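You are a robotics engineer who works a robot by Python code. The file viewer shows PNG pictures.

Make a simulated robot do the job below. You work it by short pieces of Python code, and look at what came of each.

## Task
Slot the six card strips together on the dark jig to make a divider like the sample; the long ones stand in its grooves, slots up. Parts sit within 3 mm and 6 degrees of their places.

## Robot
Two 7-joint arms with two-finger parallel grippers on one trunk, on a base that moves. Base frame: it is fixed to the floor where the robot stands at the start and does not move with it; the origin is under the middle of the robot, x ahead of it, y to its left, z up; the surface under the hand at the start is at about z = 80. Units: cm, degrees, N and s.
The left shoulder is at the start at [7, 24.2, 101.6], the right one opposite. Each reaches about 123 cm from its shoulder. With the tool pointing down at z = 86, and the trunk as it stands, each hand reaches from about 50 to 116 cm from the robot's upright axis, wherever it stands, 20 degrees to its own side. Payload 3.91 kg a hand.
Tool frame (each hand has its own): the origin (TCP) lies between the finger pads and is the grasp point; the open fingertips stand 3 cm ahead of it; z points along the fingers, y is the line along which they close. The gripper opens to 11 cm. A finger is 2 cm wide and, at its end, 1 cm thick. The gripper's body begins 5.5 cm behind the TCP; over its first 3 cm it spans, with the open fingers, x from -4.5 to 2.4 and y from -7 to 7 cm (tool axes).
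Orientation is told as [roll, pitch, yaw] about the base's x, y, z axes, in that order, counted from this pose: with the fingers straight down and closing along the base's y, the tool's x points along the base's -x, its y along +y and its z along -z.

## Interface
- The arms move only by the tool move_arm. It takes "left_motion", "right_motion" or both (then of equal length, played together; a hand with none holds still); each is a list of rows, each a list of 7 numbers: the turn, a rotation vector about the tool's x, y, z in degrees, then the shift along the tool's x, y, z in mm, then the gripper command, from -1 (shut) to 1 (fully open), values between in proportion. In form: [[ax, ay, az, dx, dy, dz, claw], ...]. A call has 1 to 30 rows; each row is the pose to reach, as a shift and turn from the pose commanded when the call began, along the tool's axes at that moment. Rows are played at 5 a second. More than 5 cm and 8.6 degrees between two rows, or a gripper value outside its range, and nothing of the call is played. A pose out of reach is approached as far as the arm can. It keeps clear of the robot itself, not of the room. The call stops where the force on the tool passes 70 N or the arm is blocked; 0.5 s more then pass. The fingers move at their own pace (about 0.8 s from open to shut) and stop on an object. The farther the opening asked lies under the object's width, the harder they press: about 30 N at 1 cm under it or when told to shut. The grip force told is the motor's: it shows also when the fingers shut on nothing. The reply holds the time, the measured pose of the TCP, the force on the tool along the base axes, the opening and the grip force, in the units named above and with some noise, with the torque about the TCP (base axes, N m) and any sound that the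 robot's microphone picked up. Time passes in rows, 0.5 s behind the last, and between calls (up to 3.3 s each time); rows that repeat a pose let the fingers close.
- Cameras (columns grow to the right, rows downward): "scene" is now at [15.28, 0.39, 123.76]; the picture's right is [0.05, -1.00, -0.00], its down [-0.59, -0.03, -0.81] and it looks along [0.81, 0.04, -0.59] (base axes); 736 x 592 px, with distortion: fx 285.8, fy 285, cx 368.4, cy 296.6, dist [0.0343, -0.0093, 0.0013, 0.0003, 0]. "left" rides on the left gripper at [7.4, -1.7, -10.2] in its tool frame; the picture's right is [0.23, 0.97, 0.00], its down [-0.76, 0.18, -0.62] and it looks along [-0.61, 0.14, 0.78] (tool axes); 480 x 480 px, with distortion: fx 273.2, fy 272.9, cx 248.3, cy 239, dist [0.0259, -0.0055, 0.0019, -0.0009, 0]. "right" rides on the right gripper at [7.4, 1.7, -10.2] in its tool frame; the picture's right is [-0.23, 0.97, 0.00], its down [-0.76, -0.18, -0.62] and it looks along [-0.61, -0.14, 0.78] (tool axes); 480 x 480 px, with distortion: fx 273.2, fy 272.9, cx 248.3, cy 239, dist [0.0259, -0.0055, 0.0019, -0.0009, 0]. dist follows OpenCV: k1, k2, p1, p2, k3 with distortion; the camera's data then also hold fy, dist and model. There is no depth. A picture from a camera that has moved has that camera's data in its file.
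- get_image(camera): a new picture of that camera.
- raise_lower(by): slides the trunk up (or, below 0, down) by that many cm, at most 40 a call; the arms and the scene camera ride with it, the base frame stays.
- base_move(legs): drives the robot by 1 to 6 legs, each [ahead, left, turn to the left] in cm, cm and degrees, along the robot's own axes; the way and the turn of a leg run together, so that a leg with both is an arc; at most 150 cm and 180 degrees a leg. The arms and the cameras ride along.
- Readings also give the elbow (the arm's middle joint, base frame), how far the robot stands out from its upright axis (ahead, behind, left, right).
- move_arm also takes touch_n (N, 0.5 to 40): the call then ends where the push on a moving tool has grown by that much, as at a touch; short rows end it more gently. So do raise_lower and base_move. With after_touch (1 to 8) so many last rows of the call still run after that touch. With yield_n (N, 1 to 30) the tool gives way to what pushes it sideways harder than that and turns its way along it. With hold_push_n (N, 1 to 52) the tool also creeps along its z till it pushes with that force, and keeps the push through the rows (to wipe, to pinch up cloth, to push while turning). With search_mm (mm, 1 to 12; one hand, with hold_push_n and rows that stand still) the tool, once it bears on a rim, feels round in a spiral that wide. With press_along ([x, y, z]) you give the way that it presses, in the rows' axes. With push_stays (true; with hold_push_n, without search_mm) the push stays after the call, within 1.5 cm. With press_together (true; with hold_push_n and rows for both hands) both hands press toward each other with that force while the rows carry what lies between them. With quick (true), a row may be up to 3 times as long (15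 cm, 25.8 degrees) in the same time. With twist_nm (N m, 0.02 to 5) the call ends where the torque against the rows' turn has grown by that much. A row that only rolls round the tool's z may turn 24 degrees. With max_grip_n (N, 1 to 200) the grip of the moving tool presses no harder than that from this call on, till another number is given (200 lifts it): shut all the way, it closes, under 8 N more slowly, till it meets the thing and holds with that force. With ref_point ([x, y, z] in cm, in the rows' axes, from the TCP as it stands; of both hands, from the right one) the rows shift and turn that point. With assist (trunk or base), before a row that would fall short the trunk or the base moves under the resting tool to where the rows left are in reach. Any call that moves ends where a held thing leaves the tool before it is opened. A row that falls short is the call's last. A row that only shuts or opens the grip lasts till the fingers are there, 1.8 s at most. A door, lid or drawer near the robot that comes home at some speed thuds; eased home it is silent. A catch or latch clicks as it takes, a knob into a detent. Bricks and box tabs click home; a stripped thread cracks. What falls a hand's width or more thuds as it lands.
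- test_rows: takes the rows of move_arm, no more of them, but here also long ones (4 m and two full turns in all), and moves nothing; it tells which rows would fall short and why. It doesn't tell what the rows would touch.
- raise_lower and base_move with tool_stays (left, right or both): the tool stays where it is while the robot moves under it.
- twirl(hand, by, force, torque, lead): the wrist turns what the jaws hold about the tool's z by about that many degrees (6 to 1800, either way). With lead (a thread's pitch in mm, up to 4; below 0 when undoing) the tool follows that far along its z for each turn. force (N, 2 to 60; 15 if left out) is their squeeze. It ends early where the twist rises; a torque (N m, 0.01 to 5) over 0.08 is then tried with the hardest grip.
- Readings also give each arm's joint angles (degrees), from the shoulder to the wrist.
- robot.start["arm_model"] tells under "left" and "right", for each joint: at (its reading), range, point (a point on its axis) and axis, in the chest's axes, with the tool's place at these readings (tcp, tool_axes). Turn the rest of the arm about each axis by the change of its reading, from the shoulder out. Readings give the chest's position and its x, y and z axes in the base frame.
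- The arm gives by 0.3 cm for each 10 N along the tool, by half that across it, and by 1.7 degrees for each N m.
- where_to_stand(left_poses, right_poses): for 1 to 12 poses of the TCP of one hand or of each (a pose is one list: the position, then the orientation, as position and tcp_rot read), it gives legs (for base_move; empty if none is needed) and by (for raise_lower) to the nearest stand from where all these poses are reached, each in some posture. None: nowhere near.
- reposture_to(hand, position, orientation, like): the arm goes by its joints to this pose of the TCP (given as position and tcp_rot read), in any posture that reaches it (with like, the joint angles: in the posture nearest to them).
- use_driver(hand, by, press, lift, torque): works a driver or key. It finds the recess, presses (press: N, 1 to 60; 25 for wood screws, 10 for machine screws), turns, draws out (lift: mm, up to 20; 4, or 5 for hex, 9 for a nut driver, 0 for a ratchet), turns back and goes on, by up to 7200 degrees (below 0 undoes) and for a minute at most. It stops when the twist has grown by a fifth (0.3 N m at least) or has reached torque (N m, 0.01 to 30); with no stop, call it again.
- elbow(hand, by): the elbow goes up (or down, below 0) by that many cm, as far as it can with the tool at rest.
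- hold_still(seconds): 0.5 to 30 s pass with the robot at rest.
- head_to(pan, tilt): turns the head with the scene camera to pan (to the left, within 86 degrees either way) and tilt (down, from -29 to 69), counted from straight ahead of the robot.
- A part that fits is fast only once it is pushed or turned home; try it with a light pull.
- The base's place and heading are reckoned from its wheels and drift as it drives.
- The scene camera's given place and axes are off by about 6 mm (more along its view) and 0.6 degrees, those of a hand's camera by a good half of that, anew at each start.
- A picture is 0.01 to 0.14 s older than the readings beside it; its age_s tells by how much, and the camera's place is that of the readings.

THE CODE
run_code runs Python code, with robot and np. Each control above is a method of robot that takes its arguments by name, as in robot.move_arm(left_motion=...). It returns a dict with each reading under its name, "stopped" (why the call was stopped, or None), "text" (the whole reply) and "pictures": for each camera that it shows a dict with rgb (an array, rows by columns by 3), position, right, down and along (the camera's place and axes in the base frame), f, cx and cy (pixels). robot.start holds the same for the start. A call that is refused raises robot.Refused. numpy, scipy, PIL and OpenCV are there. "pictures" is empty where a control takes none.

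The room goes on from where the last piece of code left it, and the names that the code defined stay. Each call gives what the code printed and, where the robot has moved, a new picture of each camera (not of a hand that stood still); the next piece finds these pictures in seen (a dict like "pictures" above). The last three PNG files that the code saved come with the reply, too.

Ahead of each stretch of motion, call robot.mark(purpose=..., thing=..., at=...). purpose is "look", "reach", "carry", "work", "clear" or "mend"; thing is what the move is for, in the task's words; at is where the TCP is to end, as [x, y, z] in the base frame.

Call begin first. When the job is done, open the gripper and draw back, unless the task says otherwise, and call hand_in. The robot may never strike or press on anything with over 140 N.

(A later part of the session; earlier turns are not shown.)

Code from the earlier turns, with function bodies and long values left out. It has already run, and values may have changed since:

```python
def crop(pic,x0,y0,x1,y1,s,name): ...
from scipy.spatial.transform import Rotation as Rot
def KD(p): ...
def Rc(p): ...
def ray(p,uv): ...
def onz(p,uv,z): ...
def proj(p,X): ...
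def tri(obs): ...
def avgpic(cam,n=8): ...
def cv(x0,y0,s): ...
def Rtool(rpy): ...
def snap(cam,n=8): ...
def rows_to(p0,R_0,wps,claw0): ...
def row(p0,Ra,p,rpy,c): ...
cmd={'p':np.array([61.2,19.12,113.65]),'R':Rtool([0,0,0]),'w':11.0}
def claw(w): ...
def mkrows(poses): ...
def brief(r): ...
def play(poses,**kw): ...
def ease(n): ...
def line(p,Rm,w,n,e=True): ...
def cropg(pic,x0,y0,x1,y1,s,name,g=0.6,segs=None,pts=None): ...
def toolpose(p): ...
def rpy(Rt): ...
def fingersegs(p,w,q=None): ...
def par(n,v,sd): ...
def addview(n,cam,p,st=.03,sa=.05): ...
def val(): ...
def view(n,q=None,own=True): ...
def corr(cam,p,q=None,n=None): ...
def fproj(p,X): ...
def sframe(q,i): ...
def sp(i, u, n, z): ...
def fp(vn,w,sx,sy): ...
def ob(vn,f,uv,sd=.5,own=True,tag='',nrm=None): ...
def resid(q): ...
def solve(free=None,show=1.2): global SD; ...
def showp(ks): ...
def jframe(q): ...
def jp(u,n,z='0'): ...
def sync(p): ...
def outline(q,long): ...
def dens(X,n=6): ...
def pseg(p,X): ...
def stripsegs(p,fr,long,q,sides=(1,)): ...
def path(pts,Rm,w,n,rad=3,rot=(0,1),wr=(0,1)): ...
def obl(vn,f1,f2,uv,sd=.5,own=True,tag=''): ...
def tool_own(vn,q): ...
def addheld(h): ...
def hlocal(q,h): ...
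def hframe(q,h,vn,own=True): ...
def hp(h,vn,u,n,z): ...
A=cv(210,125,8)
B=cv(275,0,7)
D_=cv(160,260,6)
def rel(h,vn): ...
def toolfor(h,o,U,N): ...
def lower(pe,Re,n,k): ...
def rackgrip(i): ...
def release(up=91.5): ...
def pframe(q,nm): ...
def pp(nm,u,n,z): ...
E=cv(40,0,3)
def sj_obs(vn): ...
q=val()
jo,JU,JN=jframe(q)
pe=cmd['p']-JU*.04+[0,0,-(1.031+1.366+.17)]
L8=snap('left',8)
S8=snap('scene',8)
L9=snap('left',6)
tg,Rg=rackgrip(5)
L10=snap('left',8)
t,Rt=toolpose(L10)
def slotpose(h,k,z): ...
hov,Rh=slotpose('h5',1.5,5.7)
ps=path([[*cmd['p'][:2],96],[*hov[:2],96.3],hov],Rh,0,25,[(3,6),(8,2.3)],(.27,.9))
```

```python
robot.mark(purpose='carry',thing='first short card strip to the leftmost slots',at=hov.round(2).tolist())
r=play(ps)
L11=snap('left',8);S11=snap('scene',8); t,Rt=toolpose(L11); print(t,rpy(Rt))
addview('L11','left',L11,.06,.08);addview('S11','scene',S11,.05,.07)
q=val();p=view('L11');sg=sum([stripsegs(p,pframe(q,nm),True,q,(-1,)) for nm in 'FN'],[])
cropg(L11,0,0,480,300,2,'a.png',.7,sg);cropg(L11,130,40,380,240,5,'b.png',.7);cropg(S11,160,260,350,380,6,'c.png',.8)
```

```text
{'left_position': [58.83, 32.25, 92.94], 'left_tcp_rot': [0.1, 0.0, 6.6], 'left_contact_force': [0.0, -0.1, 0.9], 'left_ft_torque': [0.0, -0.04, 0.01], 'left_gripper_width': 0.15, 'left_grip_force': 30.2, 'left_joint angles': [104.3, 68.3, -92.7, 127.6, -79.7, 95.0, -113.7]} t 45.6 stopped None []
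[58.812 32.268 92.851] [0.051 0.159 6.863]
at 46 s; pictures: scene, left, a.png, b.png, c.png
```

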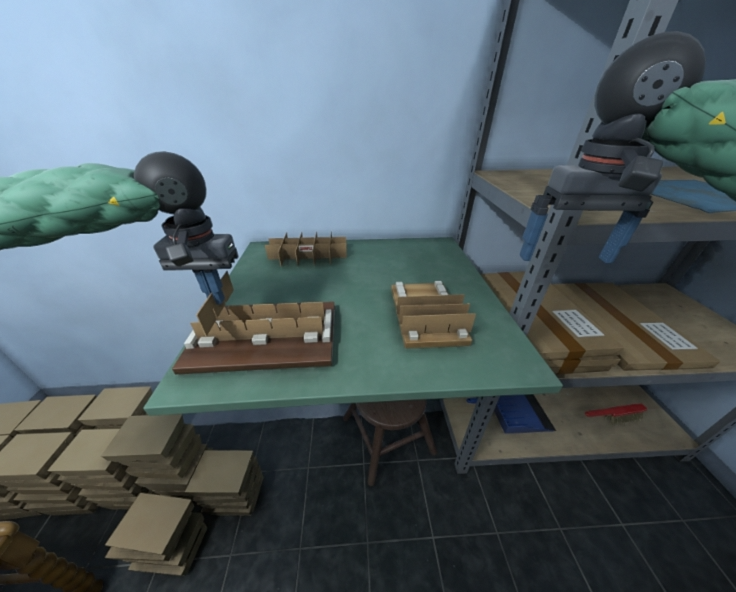

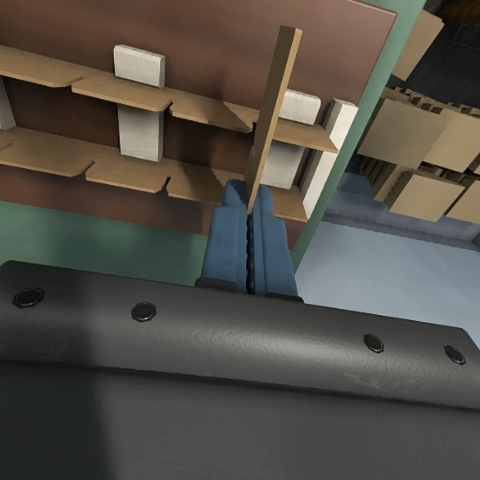

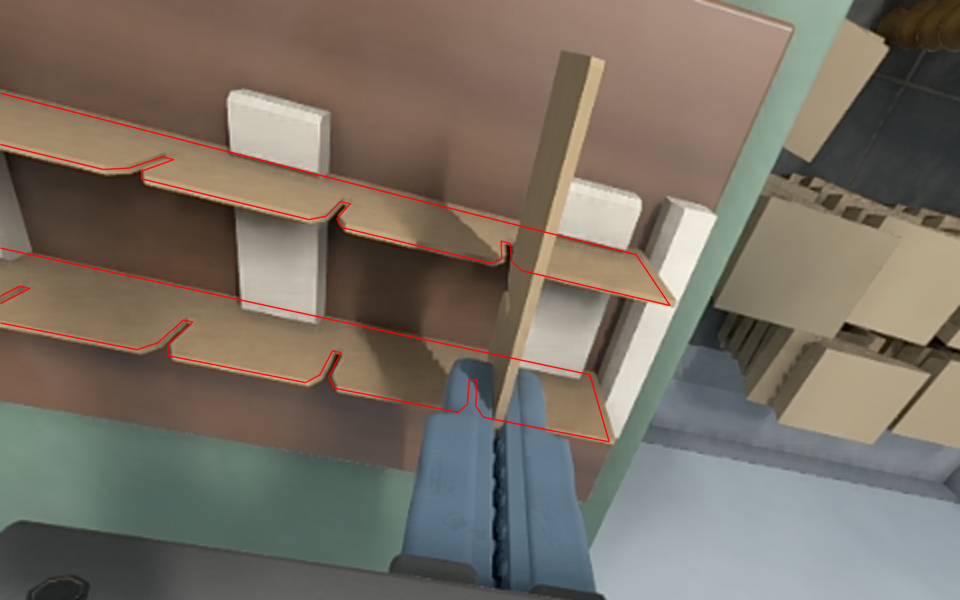

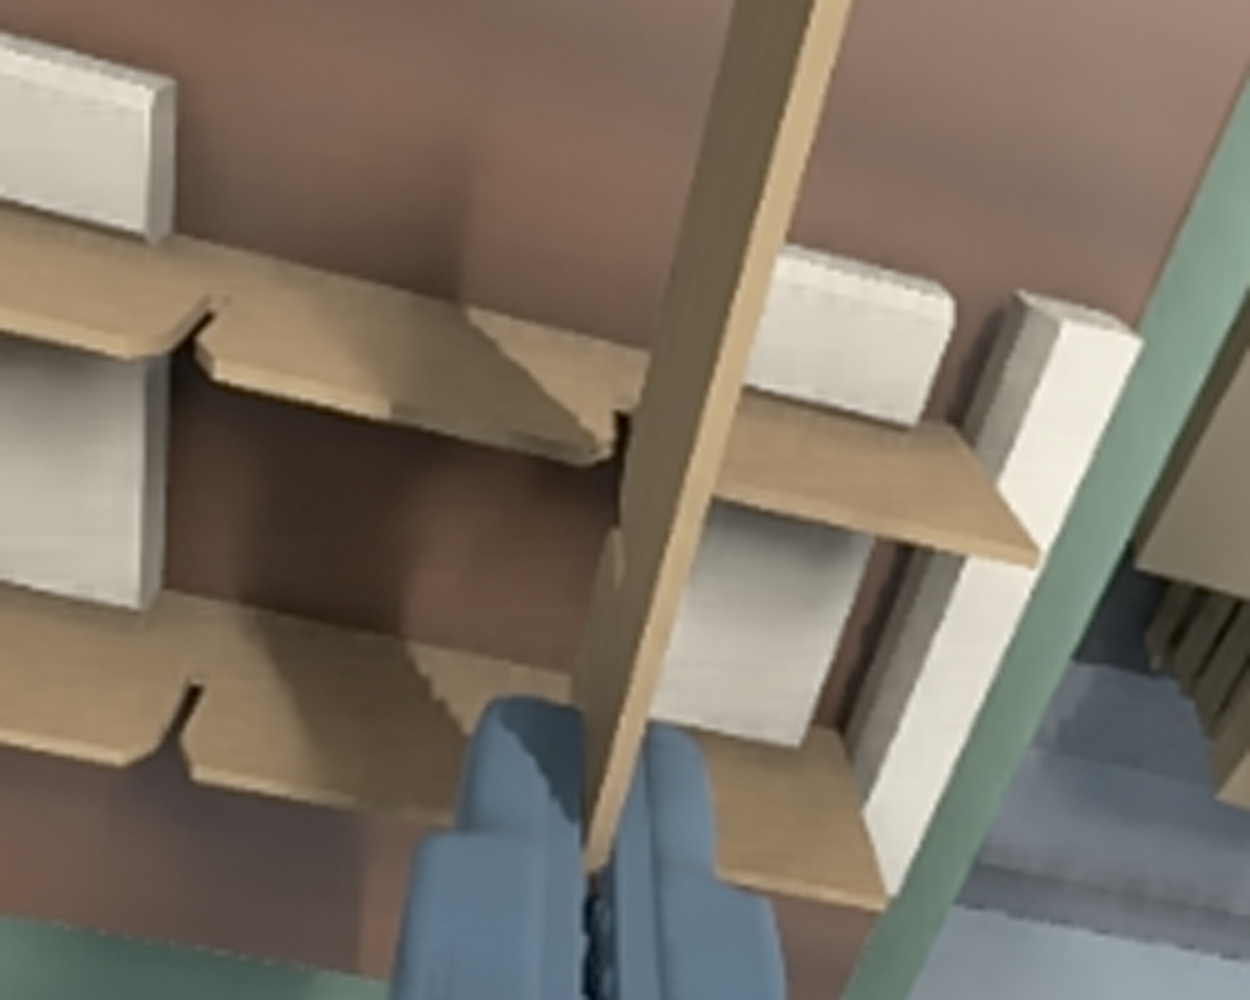

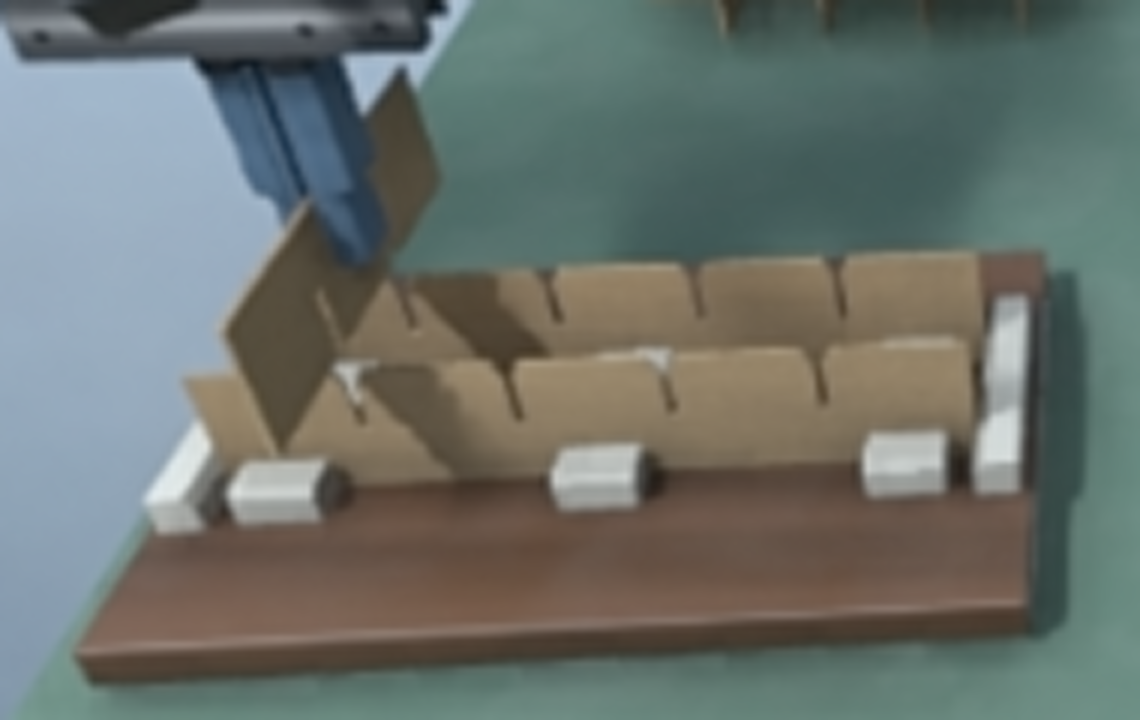

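```python
K5=cv(130,40,5)
for nm,u,uv in [('N','.5*p-fw',(130,362)),('N','.5*p+fw',(213,379)),('N','1.5*p-fw',(590,465)),('N','LL',(1034,567)),('F','.5*p-fw',(123,765)),('F','.5*p+fw',(193,777)),('F','LL',(885,909))]:
    ob('L11',pp(nm,u,1,'H'),K5(*uv),.6,tag=nm+u)
for u,n,z,uv in [('bw','-bl','-bh',(177,79)),('bw','p/2-gw','0',(139,609)),('bu+bw','p/2-gw','0',(799,746)),('s1','-sl','0',(1142,341)),('bw','-p/2-gw','0',(143,234))]:
    ob('L11',jp(u,n,z),K5(*uv),.7,tag=f'jig {u} {n} {z}')
ob('L11',jp('JU','-JN','-bh'),cv(0,0,2)(795,28),.8,tag='corner')
for u,n,z,uv in [('-LE',0,'H',(223,335)),('-LE',1,'0',(281,452)),('LE',0,'H',(402,66)),('LE',1,'0',(442,182)),('-.5*p',1,'sd',(321,290))]:
    ob('S11',hp('h5','L11',u,n,z),D_(*uv),.5,tag=f'held {u} {z}')
sj_obs('S11')
for nm,u,uv in [('N','1.5*p',(365,424)),('N','.5*p',(521,421)),('N','-.5*p',(674,414)),('N','-1.5*p',(824,407)),('F','1.5*p',(414,331)),('F','.5*p',(559,325)),('F','-.5*p',(701,320)),('F','-1.5*p',(843,315))]:
    ob('S11',pp(nm,u,0,'H-sd'),D_(*uv),.5,tag=nm+u)
solve();showp(['left_t0','left_t1','left_t2','jx','jy','jz','ja','bh','H','h5z','h5u','h5p','LE','ec','Fu','Fn','Fl','Fa','Nu','Nn','Nl','Na','p']);rel('h5','L11')
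```

```text
rms 0.37576635159860694 cost 276.21959370955574
L1 5 -LS 0 [-0.495  1.222]
L9 jig bw -bl -cz [-1.046  1.238]
L9 N-.5*p-fw [-0.16  -1.236]
S11 held -LE 0 [-0.081  1.258]
left_t0=0.170±0.021, left_t1=-0.110±0.033, left_t2=0.392±0.050, jx=59.748±0.027, jy=24.782±0.032, jz=83.286±0.060, ja=6.871±0.073, bh=1.388±0.027, H=4.970±0.025, h5z=5.304±0.060, h5u=0.076±0.040, h5p=0.182±0.214, LE=7.481±0.035, ec=0.093±0.015, Fu=-0.037±0.014, Fn=2.496±0.038, Fl=0.114±0.461, Fa=0.035±0.099, Nu=-0.011±0.017, Nn=-2.500±0.037, Nl=-0.082±0.473, Na=0.098±0.109, p=5.001±0.010
held bottom centre in jig u,n,z [7.469 0.117 4.231] U [-0.075 57.295 -0.315] Z [-0.038  0.315 57.295]
at 46 s; pictures: none, as the robot has not moved
```

```python
def insert(h,vn,k,thing,gain=.85,touch=8):
    q=val();jo,JU,JN=jframe(q)
    t,Rt=tool_own(vn,q);pd,Rd=slotpose(h,k,0)
    d=pd-t;rv=Rot.from_matrix(Rd@Rt.T).as_rotvec()
    print('corr',d,np.degrees(rv))
    pe=cmd['p']+d*[gain,gain,1]-[0,0,.13];Re=Rot.from_rotvec(rv*.5).as_matrix()@cmd['R']
    robot.mark(purpose='work',thing=thing,at=pe.round(2).tolist())
    r=play(lower(pe,Re,18,3),touch_n=touch)
    return r,pe,Re
r,pe,Re=insert('h5','L11',1.5,'first short card strip down into the slots of the long ones')
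L12=snap('left',8);S12=snap('scene',8); t,Rt=toolpose(L12); print(t,rpy(Rt),pe)
cropg(L12,0,0,480,300,2,'a.png',.7);cropg(L12,130,40,380,240,5,'b.png',.7);cropg(S12,160,260,350,380,6,'c.png',.8)
```

```text
corr [-0.147 -0.006 -5.62 ] [-0.    -0.317  0.076]
{'left_position': [58.71, 32.08, 87.31], 'left_tcp_rot': [0.0, -0.3, 6.7], 'left_contact_force': [-0.4, 0.9, 2.6], 'left_ft_torque': [0.06, -0.21, 0.02], 'left_gripper_width': 0.15, 'left_grip_force': 29.4, 'left_joint angles': [100.7, 69.0, -95.5, 128.9, -84.8, 90.7, -113.6]} t 49.4 stopped None []
[58.7   32.12  87.317] [-0.144 -0.162  6.704] [58.706 32.145 87.167]
at 49 s; pictures: scene, left, a.png, b.png, c.png
```

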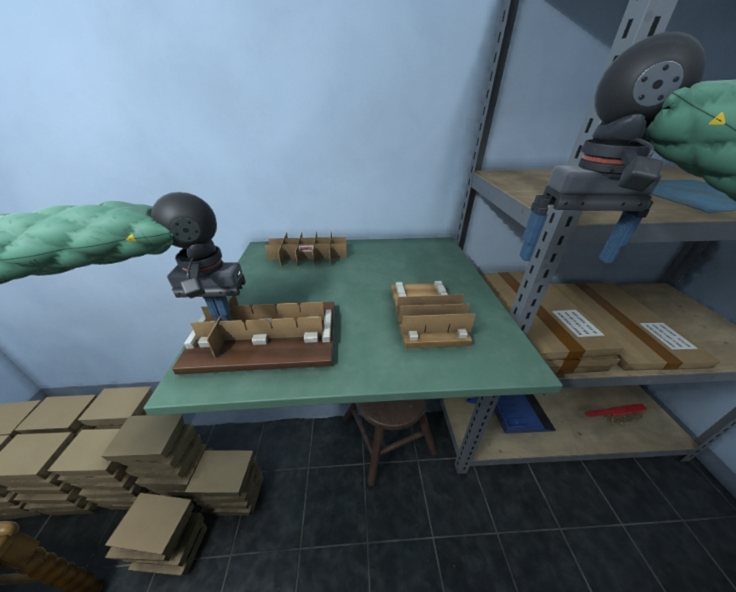

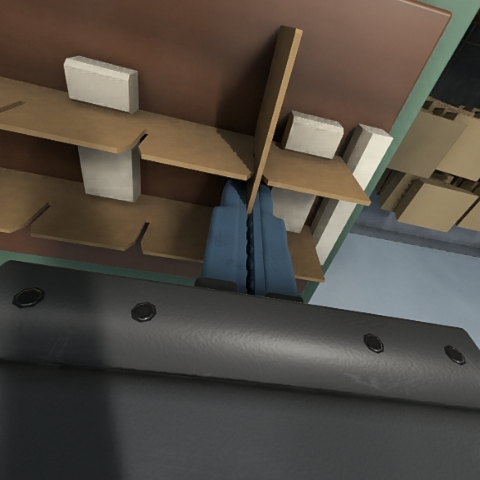

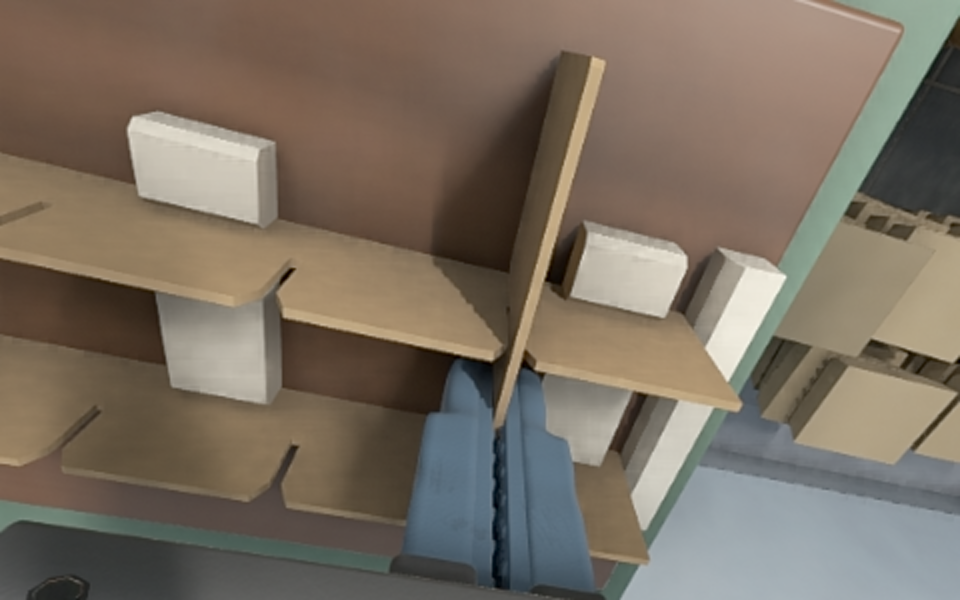

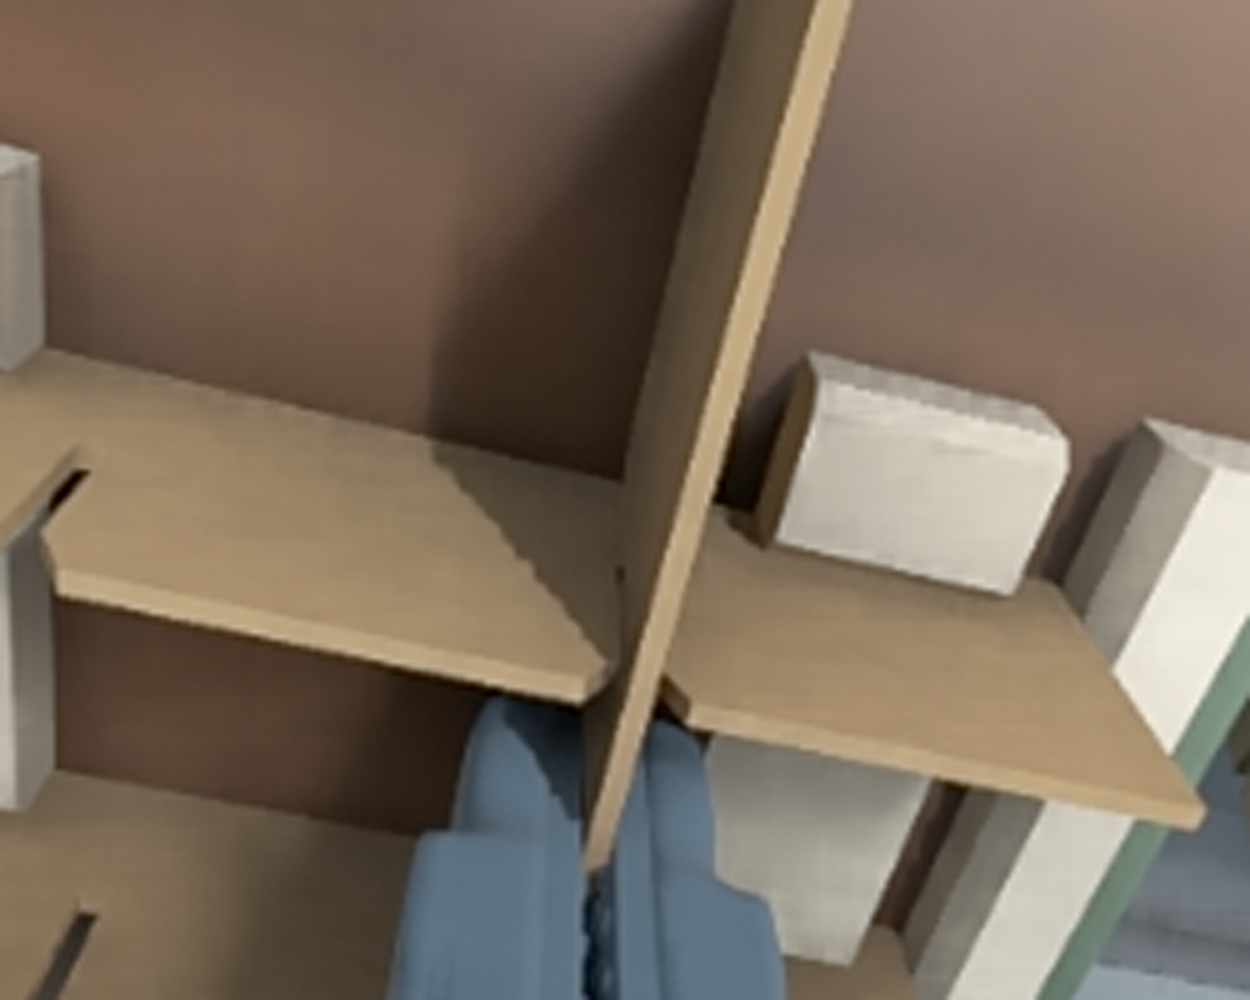

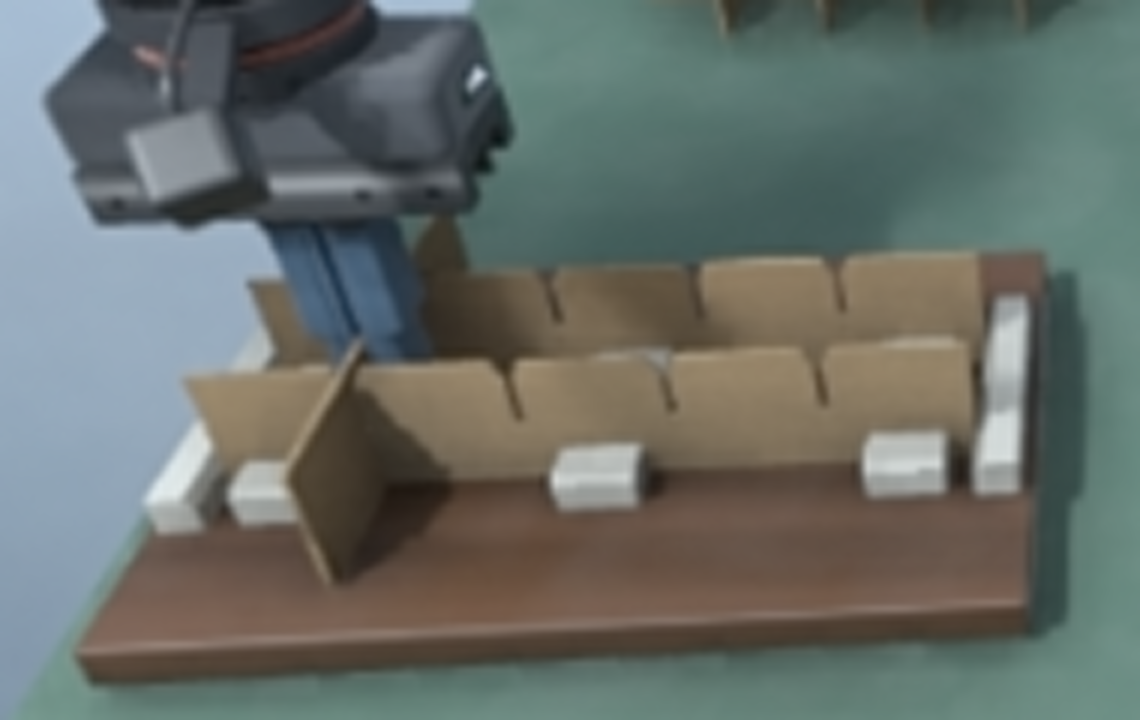

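```python
r=release()
L13=snap('left',6);S13=snap('scene',6)
def fetch(i,name,n=23):
    tg,Rg=rackgrip(i);tg[2]=87.2;print(tg)
    ps=path([[*cmd['p'][:2],93.5],[*tg[:2],94.5],tg],Rg,2.0,n,[(2,5),(8,2.5)],(.03,.72))
    robot.mark(purpose='reach',thing=name,at=tg.round(2).tolist())
    return play(ps+[(tg,Rg,0.9),(tg,Rg,0.0)])
r=fetch(3,'second short card strip')
L14=snap('left',8); t,Rt=toolpose(L14); print(t,rpy(Rt))
cropg(L13,0,0,480,300,2,'a.png',.7);cropg(L14,210,125,360,215,8,'b.png',.5);cropg(L14,275,0,445,80,7,'c.png',.55)
```

```text
{'left_position': [58.74, 32.15, 91.39], 'left_tcp_rot': [-0.1, -0.3, 6.7], 'left_contact_force': [0.2, 0.6, -0.1], 'left_ft_torque': [0.0, 0.01, 0.0], 'left_gripper_width': 1.92, 'left_grip_force': 0.0, 'left_joint angles': [103.9, 68.6, -93.9, 128.2, -81.1, 93.6, -113.6]} t 51.2 stopped None []
[ 67.918 -10.966  87.2  ]
{'left_position': [67.94, -10.82, 87.3], 'left_tcp_rot': [0.0, 0.1, 96.8], 'left_contact_force': [-0.5, 0.0, 1.0], 'left_mean force': [0.1, 0.33, 0.24], 'left_ft_torque': [0.02, -0.03, -0.02], 'left_gripper_width': 0.1, 'left_grip_force': 30.2, 'left_joint angles': [103.5, 18.9, -99.4, 104.6, -79.3, 81.8, 0.7]} t 57.5 stopped None [('left_mean force', [0.1, 0.33, 0.24]), ('right_mean force', [-0.18, 0.22, -0.16])]
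[ 68.013 -10.754  87.281] [ 0.028  0.155 96.808]
at 58 s; pictures: scene, left, a.png, b.png, c.png
```

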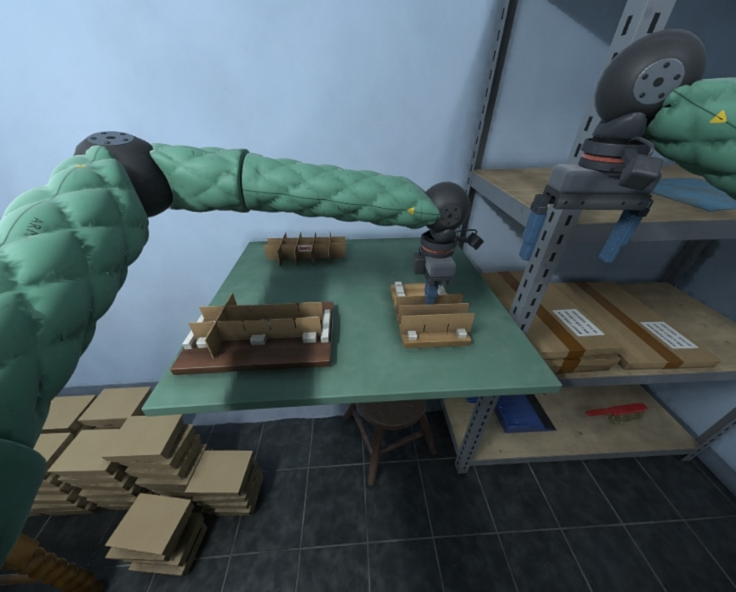

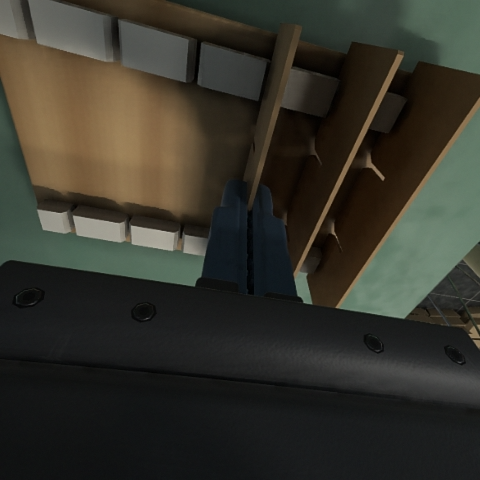

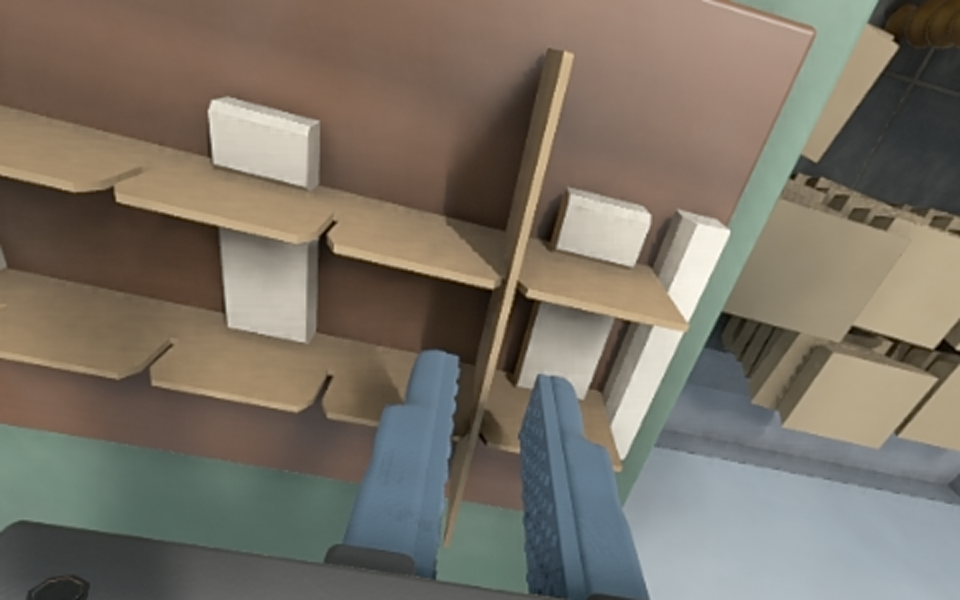

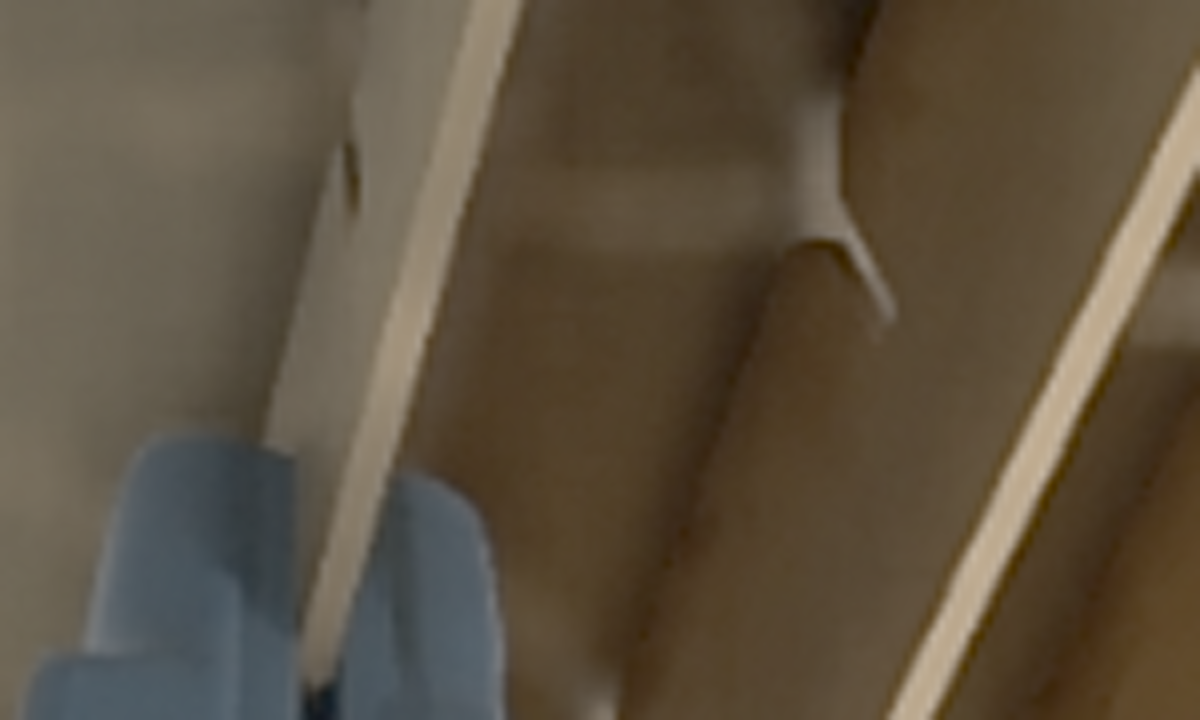

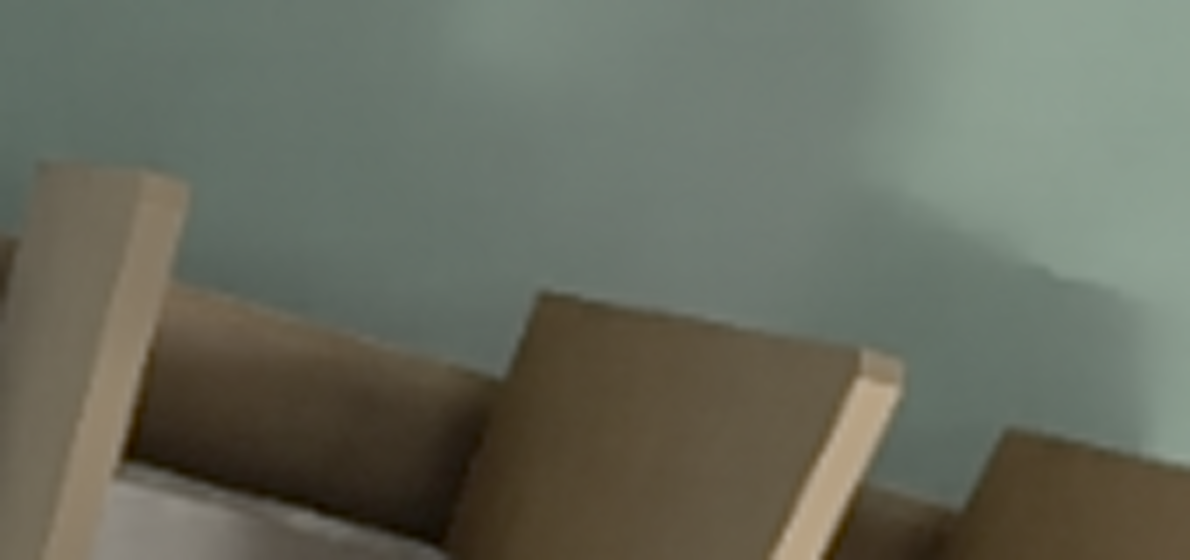

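```python
addview('L14','left',L14,.06,.08);addheld('h3');par('h3z',5.46,.07);par('h3p',0,.2)
for u,n,z,uv,sd in [('-LE+ec',1,'H',B(134,200),.7),('-LE+ec',-1,'H',B(187,212),.7),('-LE',-1,'H-ec',B(189,184),.6),('-LE',1,'ec',B(38,160),.6),('-.5*p+sw',1,'fd',A(342,142),1.2)]:
    ob('L14',hp('h3','L14',u,n,z),uv,sd,tag=f'held {u} {n} {z}')
for i,u,n,z,uv in [(2,'-LS',1,1,B(860,374)),(2,'-LS',-1,1,B(903,387))]: ob('L14',sp(i,u,n,z),uv,tag=f'{i} {u} {z}')
solve(show=1.5);showp(['h3z','h3u','h3p','h5u','x2','y2'])
hov,Rh=slotpose('h3',.5,5.7);hov+=[-.05,-.03,0];print(hov,rpy(Rh))
def carry(hov,Rh,name,n=24):
    ps=path([[*cmd['p'][:2],96],[*hov[:2],96.3],hov],Rh,0,n,[(3,6),(8,2.3)],(.27,.9))
    robot.mark(purpose='carry',thing=name,at=hov.round(2).tolist())
    return play(ps)
r=carry(hov,Rh,'second short card strip to the second slots')
L15=snap('left',8);S15=snap('scene',8); t,Rt=toolpose(L15); print(t,rpy(Rt))
addview('L15','left',L15,.06,.08)
q=val();p=view('L15');sg=sum([stripsegs(p,pframe(q,nm),True,q,(1,)) for nm in 'FN'],[])
cropg(L15,0,0,480,300,2,'a.png',.7,sg);cropg(L15,130,40,380,240,5,'b.png',.7);cropg(S15,160,260,350,380,6,'c.png',.8)
```

```text
rms 0.3734914255397239 cost 282.33073331995615
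h3z=5.476±0.064, h3u=-0.009±0.035, h3p=-0.016±0.162, h5u=0.073±0.035, x2=64.563±0.056, y2=-11.353±0.043
[59.414 27.218 93.085] [-0.022  0.016  6.85 ]
{'left_position': [59.46, 27.16, 93.14], 'left_tcp_rot': [-0.1, 0.2, 7.0], 'left_contact_force': [0.0, 0.2, -0.7], 'left_ft_torque': [-0.05, 0.01, -0.01], 'left_gripper_width': 0.1, 'left_grip_force': 30.1, 'left_joint angles': [102.7, 63.0, -90.7, 127.4, -79.2, 94.5, -108.1]} t 63.3 stopped None []
[59.471 27.292 93.194] [-0.27   0.218  7.042]
at 63 s; pictures: scene, left, a.png, b.png, c.png
```

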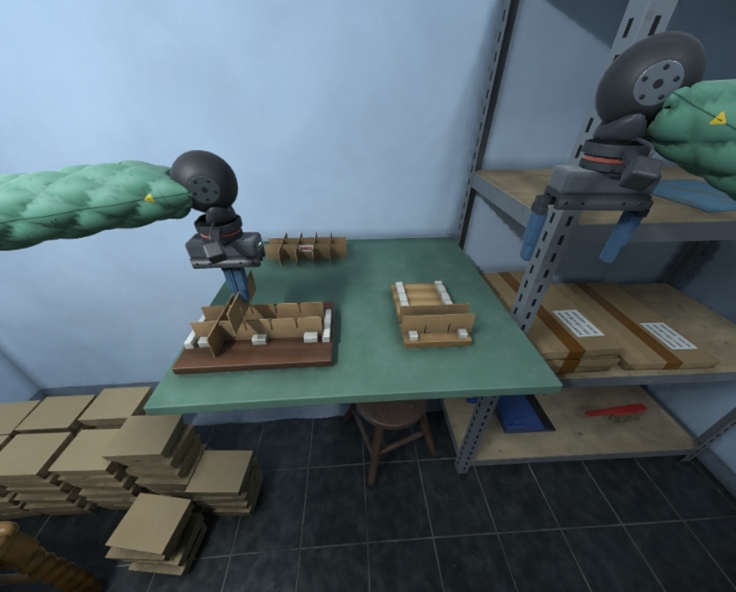

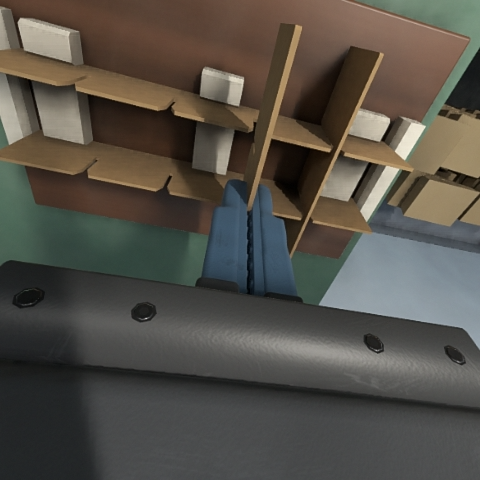

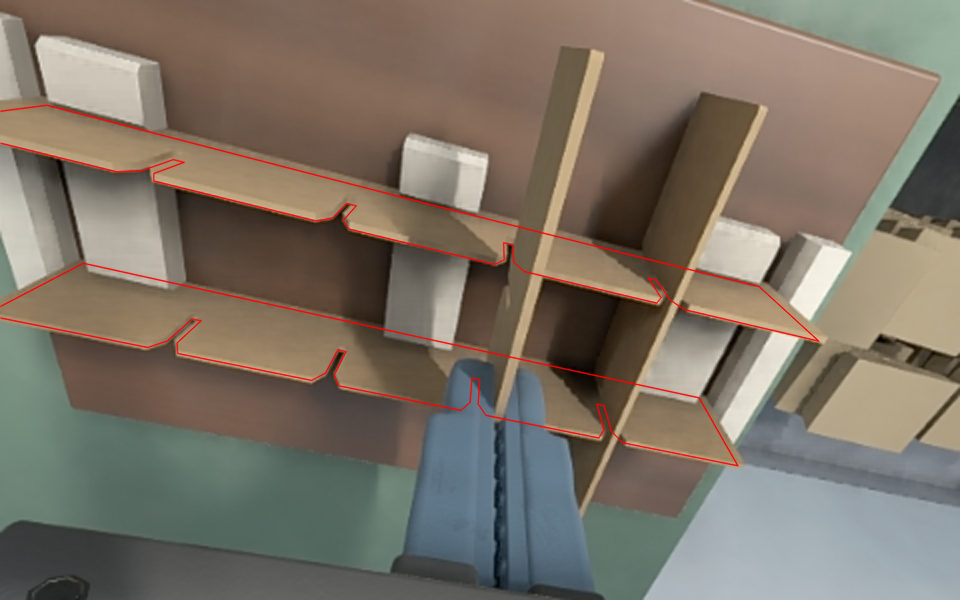

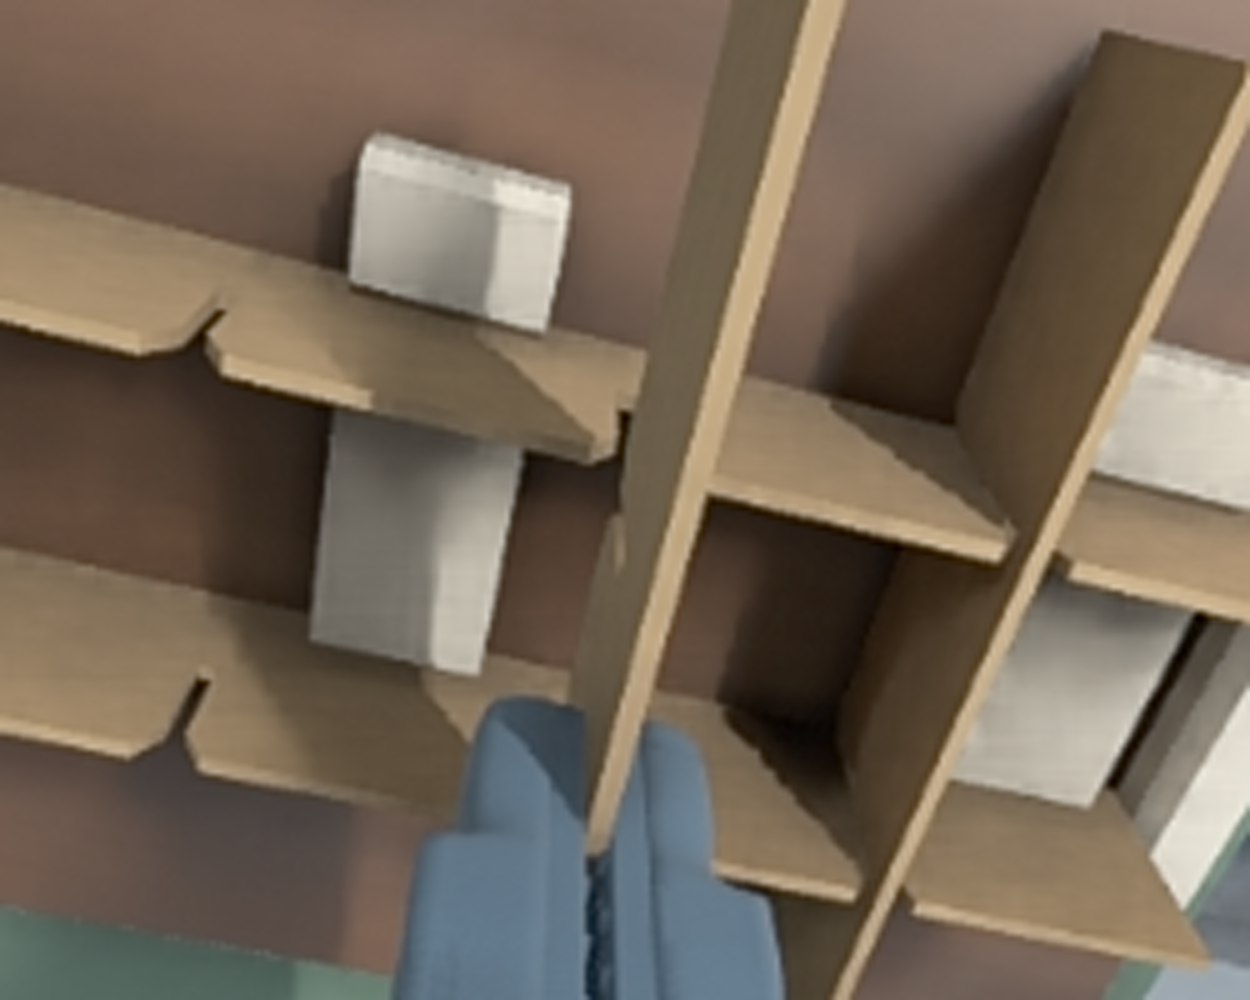

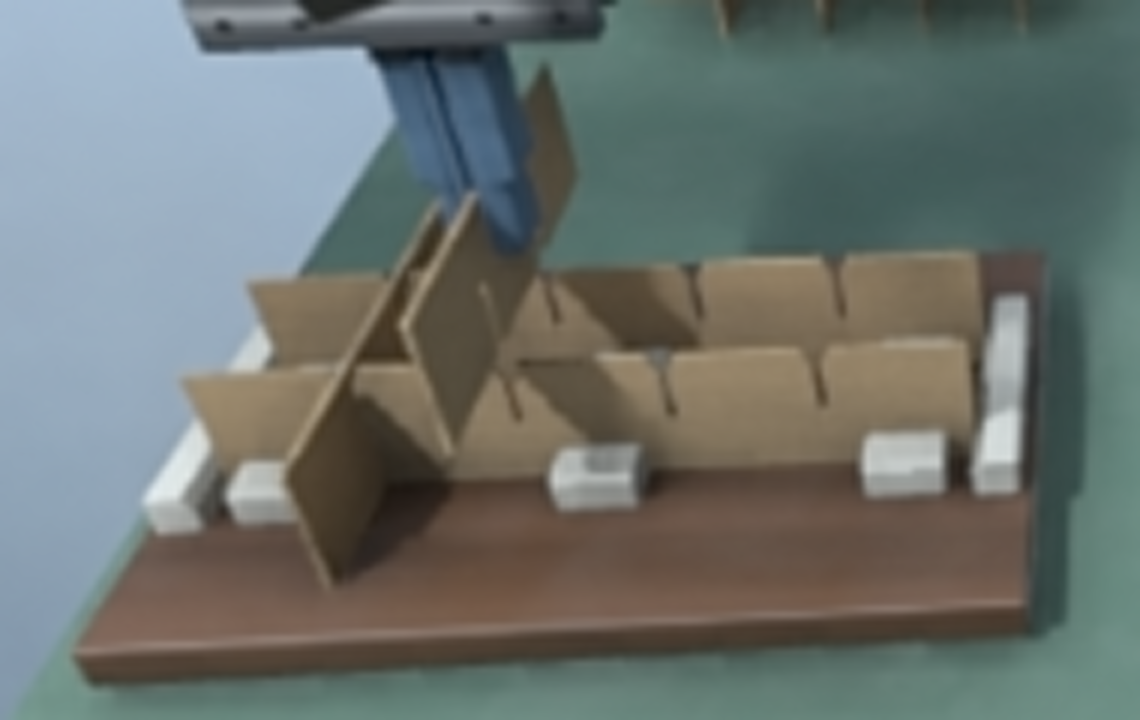

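```python
for nm,n0 in (('F2',2.5),('N2',-2.5)): par(nm+'u',-.03,.04);par(nm+'n',n0,.03);par(nm+'l',0,.6);par(nm+'a',0,.1)
def slotpose(h,k,z):
    q=val();jo,JU,JN=jframe(q)
    return toolfor(h,jo+JU*(k*q['p']+(q['F2u']+q['N2u'])/2)+[0,0,z-q['bh']],JN,-JU)
for nm,u,uv in [('N2','-.5*p-fw',(140,355)),('N2','-.5*p+fw',(222,374)),('N2','.5*p-fw',(593,463)),('N2','1.5*p-fw',(997,562)),('N2','1.5*p+fw',(1067,579)),('F2','-.5*p-fw',(130,758)),('F2','-.5*p+fw',(200,771)),('F2','1.5*p-fw',(853,899)),('F2','1.5*p+fw',(912,910)),('F2','LL',(1206,966))]:
    ob('L15',pp(nm,u,1,'H'),K5(*uv),.6,tag=nm+u)
for u,n,z,uv in [('bw','p/2-gw','0',(478,676)),('-bw','p/2-gw','0',(310,640)),('bu+bw','p/2-gw','0',(1089,808)),('bw','-p/2-gw','0',(544,333)),('-bw','-p/2-gw','0',(350,284))]:
    ob('L15',jp(u,n,z),K5(*uv),.7,tag=f'jig {u} {n} {z}')
solve(show=1.5);showp(['h3z','h3u','F2u','N2u','F2l','N2l']);rel('h3','L15')
def offs(h,vn,k):
    q=val();t,Rt=tool_own(vn,q);pd,Rd=slotpose(h,k,0);return np.abs(pd-t)[:2].max()
if offs('h3','L15',.5)<.25:
    r,pe,Re=insert('h3','L15',.5,'second short card strip down into the slots of the long ones')
    L16=snap('left',8);S16=snap('scene',8); t,Rt=toolpose(L16); print(t,rpy(Rt),pe)
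    cropg(L16,130,40,380,240,5,'b.png',.7);cropg(S16,160,260,350,380,6,'c.png',.8)
```

```text
rms 0.3704269325821184 cost 293.6357322188908
h3z=5.476±0.064, h3u=-0.006±0.035, F2u=-0.039±0.023, N2u=-0.036±0.021, F2l=-0.111±0.401, N2l=-0.217±0.380
held bottom centre in jig u,n,z [ 2.425 -0.013  4.317] U [ 0.143 57.295 -0.229] Z [ 0.265  0.228 57.295]
corr [-0.01   0.01  -5.705] [ 0.29  -0.195 -0.143]
{'left_position': [59.45, 27.23, 87.6], 'left_tcp_rot': [-0.1, 0.1, 7.0], 'left_contact_force': [-0.2, 1.0, 7.3], 'left_ft_torque': [0.02, -0.06, -0.01], 'left_gripper_width': 0.1, 'left_grip_force': 30.1, 'left_joint angles': [99.0, 63.5, -93.5, 128.6, -84.4, 90.6, -108.0]} t 67.0 stopped None []
[59.469 27.362 87.489] [-0.271  0.097  7.103] [59.405 27.227 87.249]
at 67 s; pictures: scene, left, b.png, c.png
```

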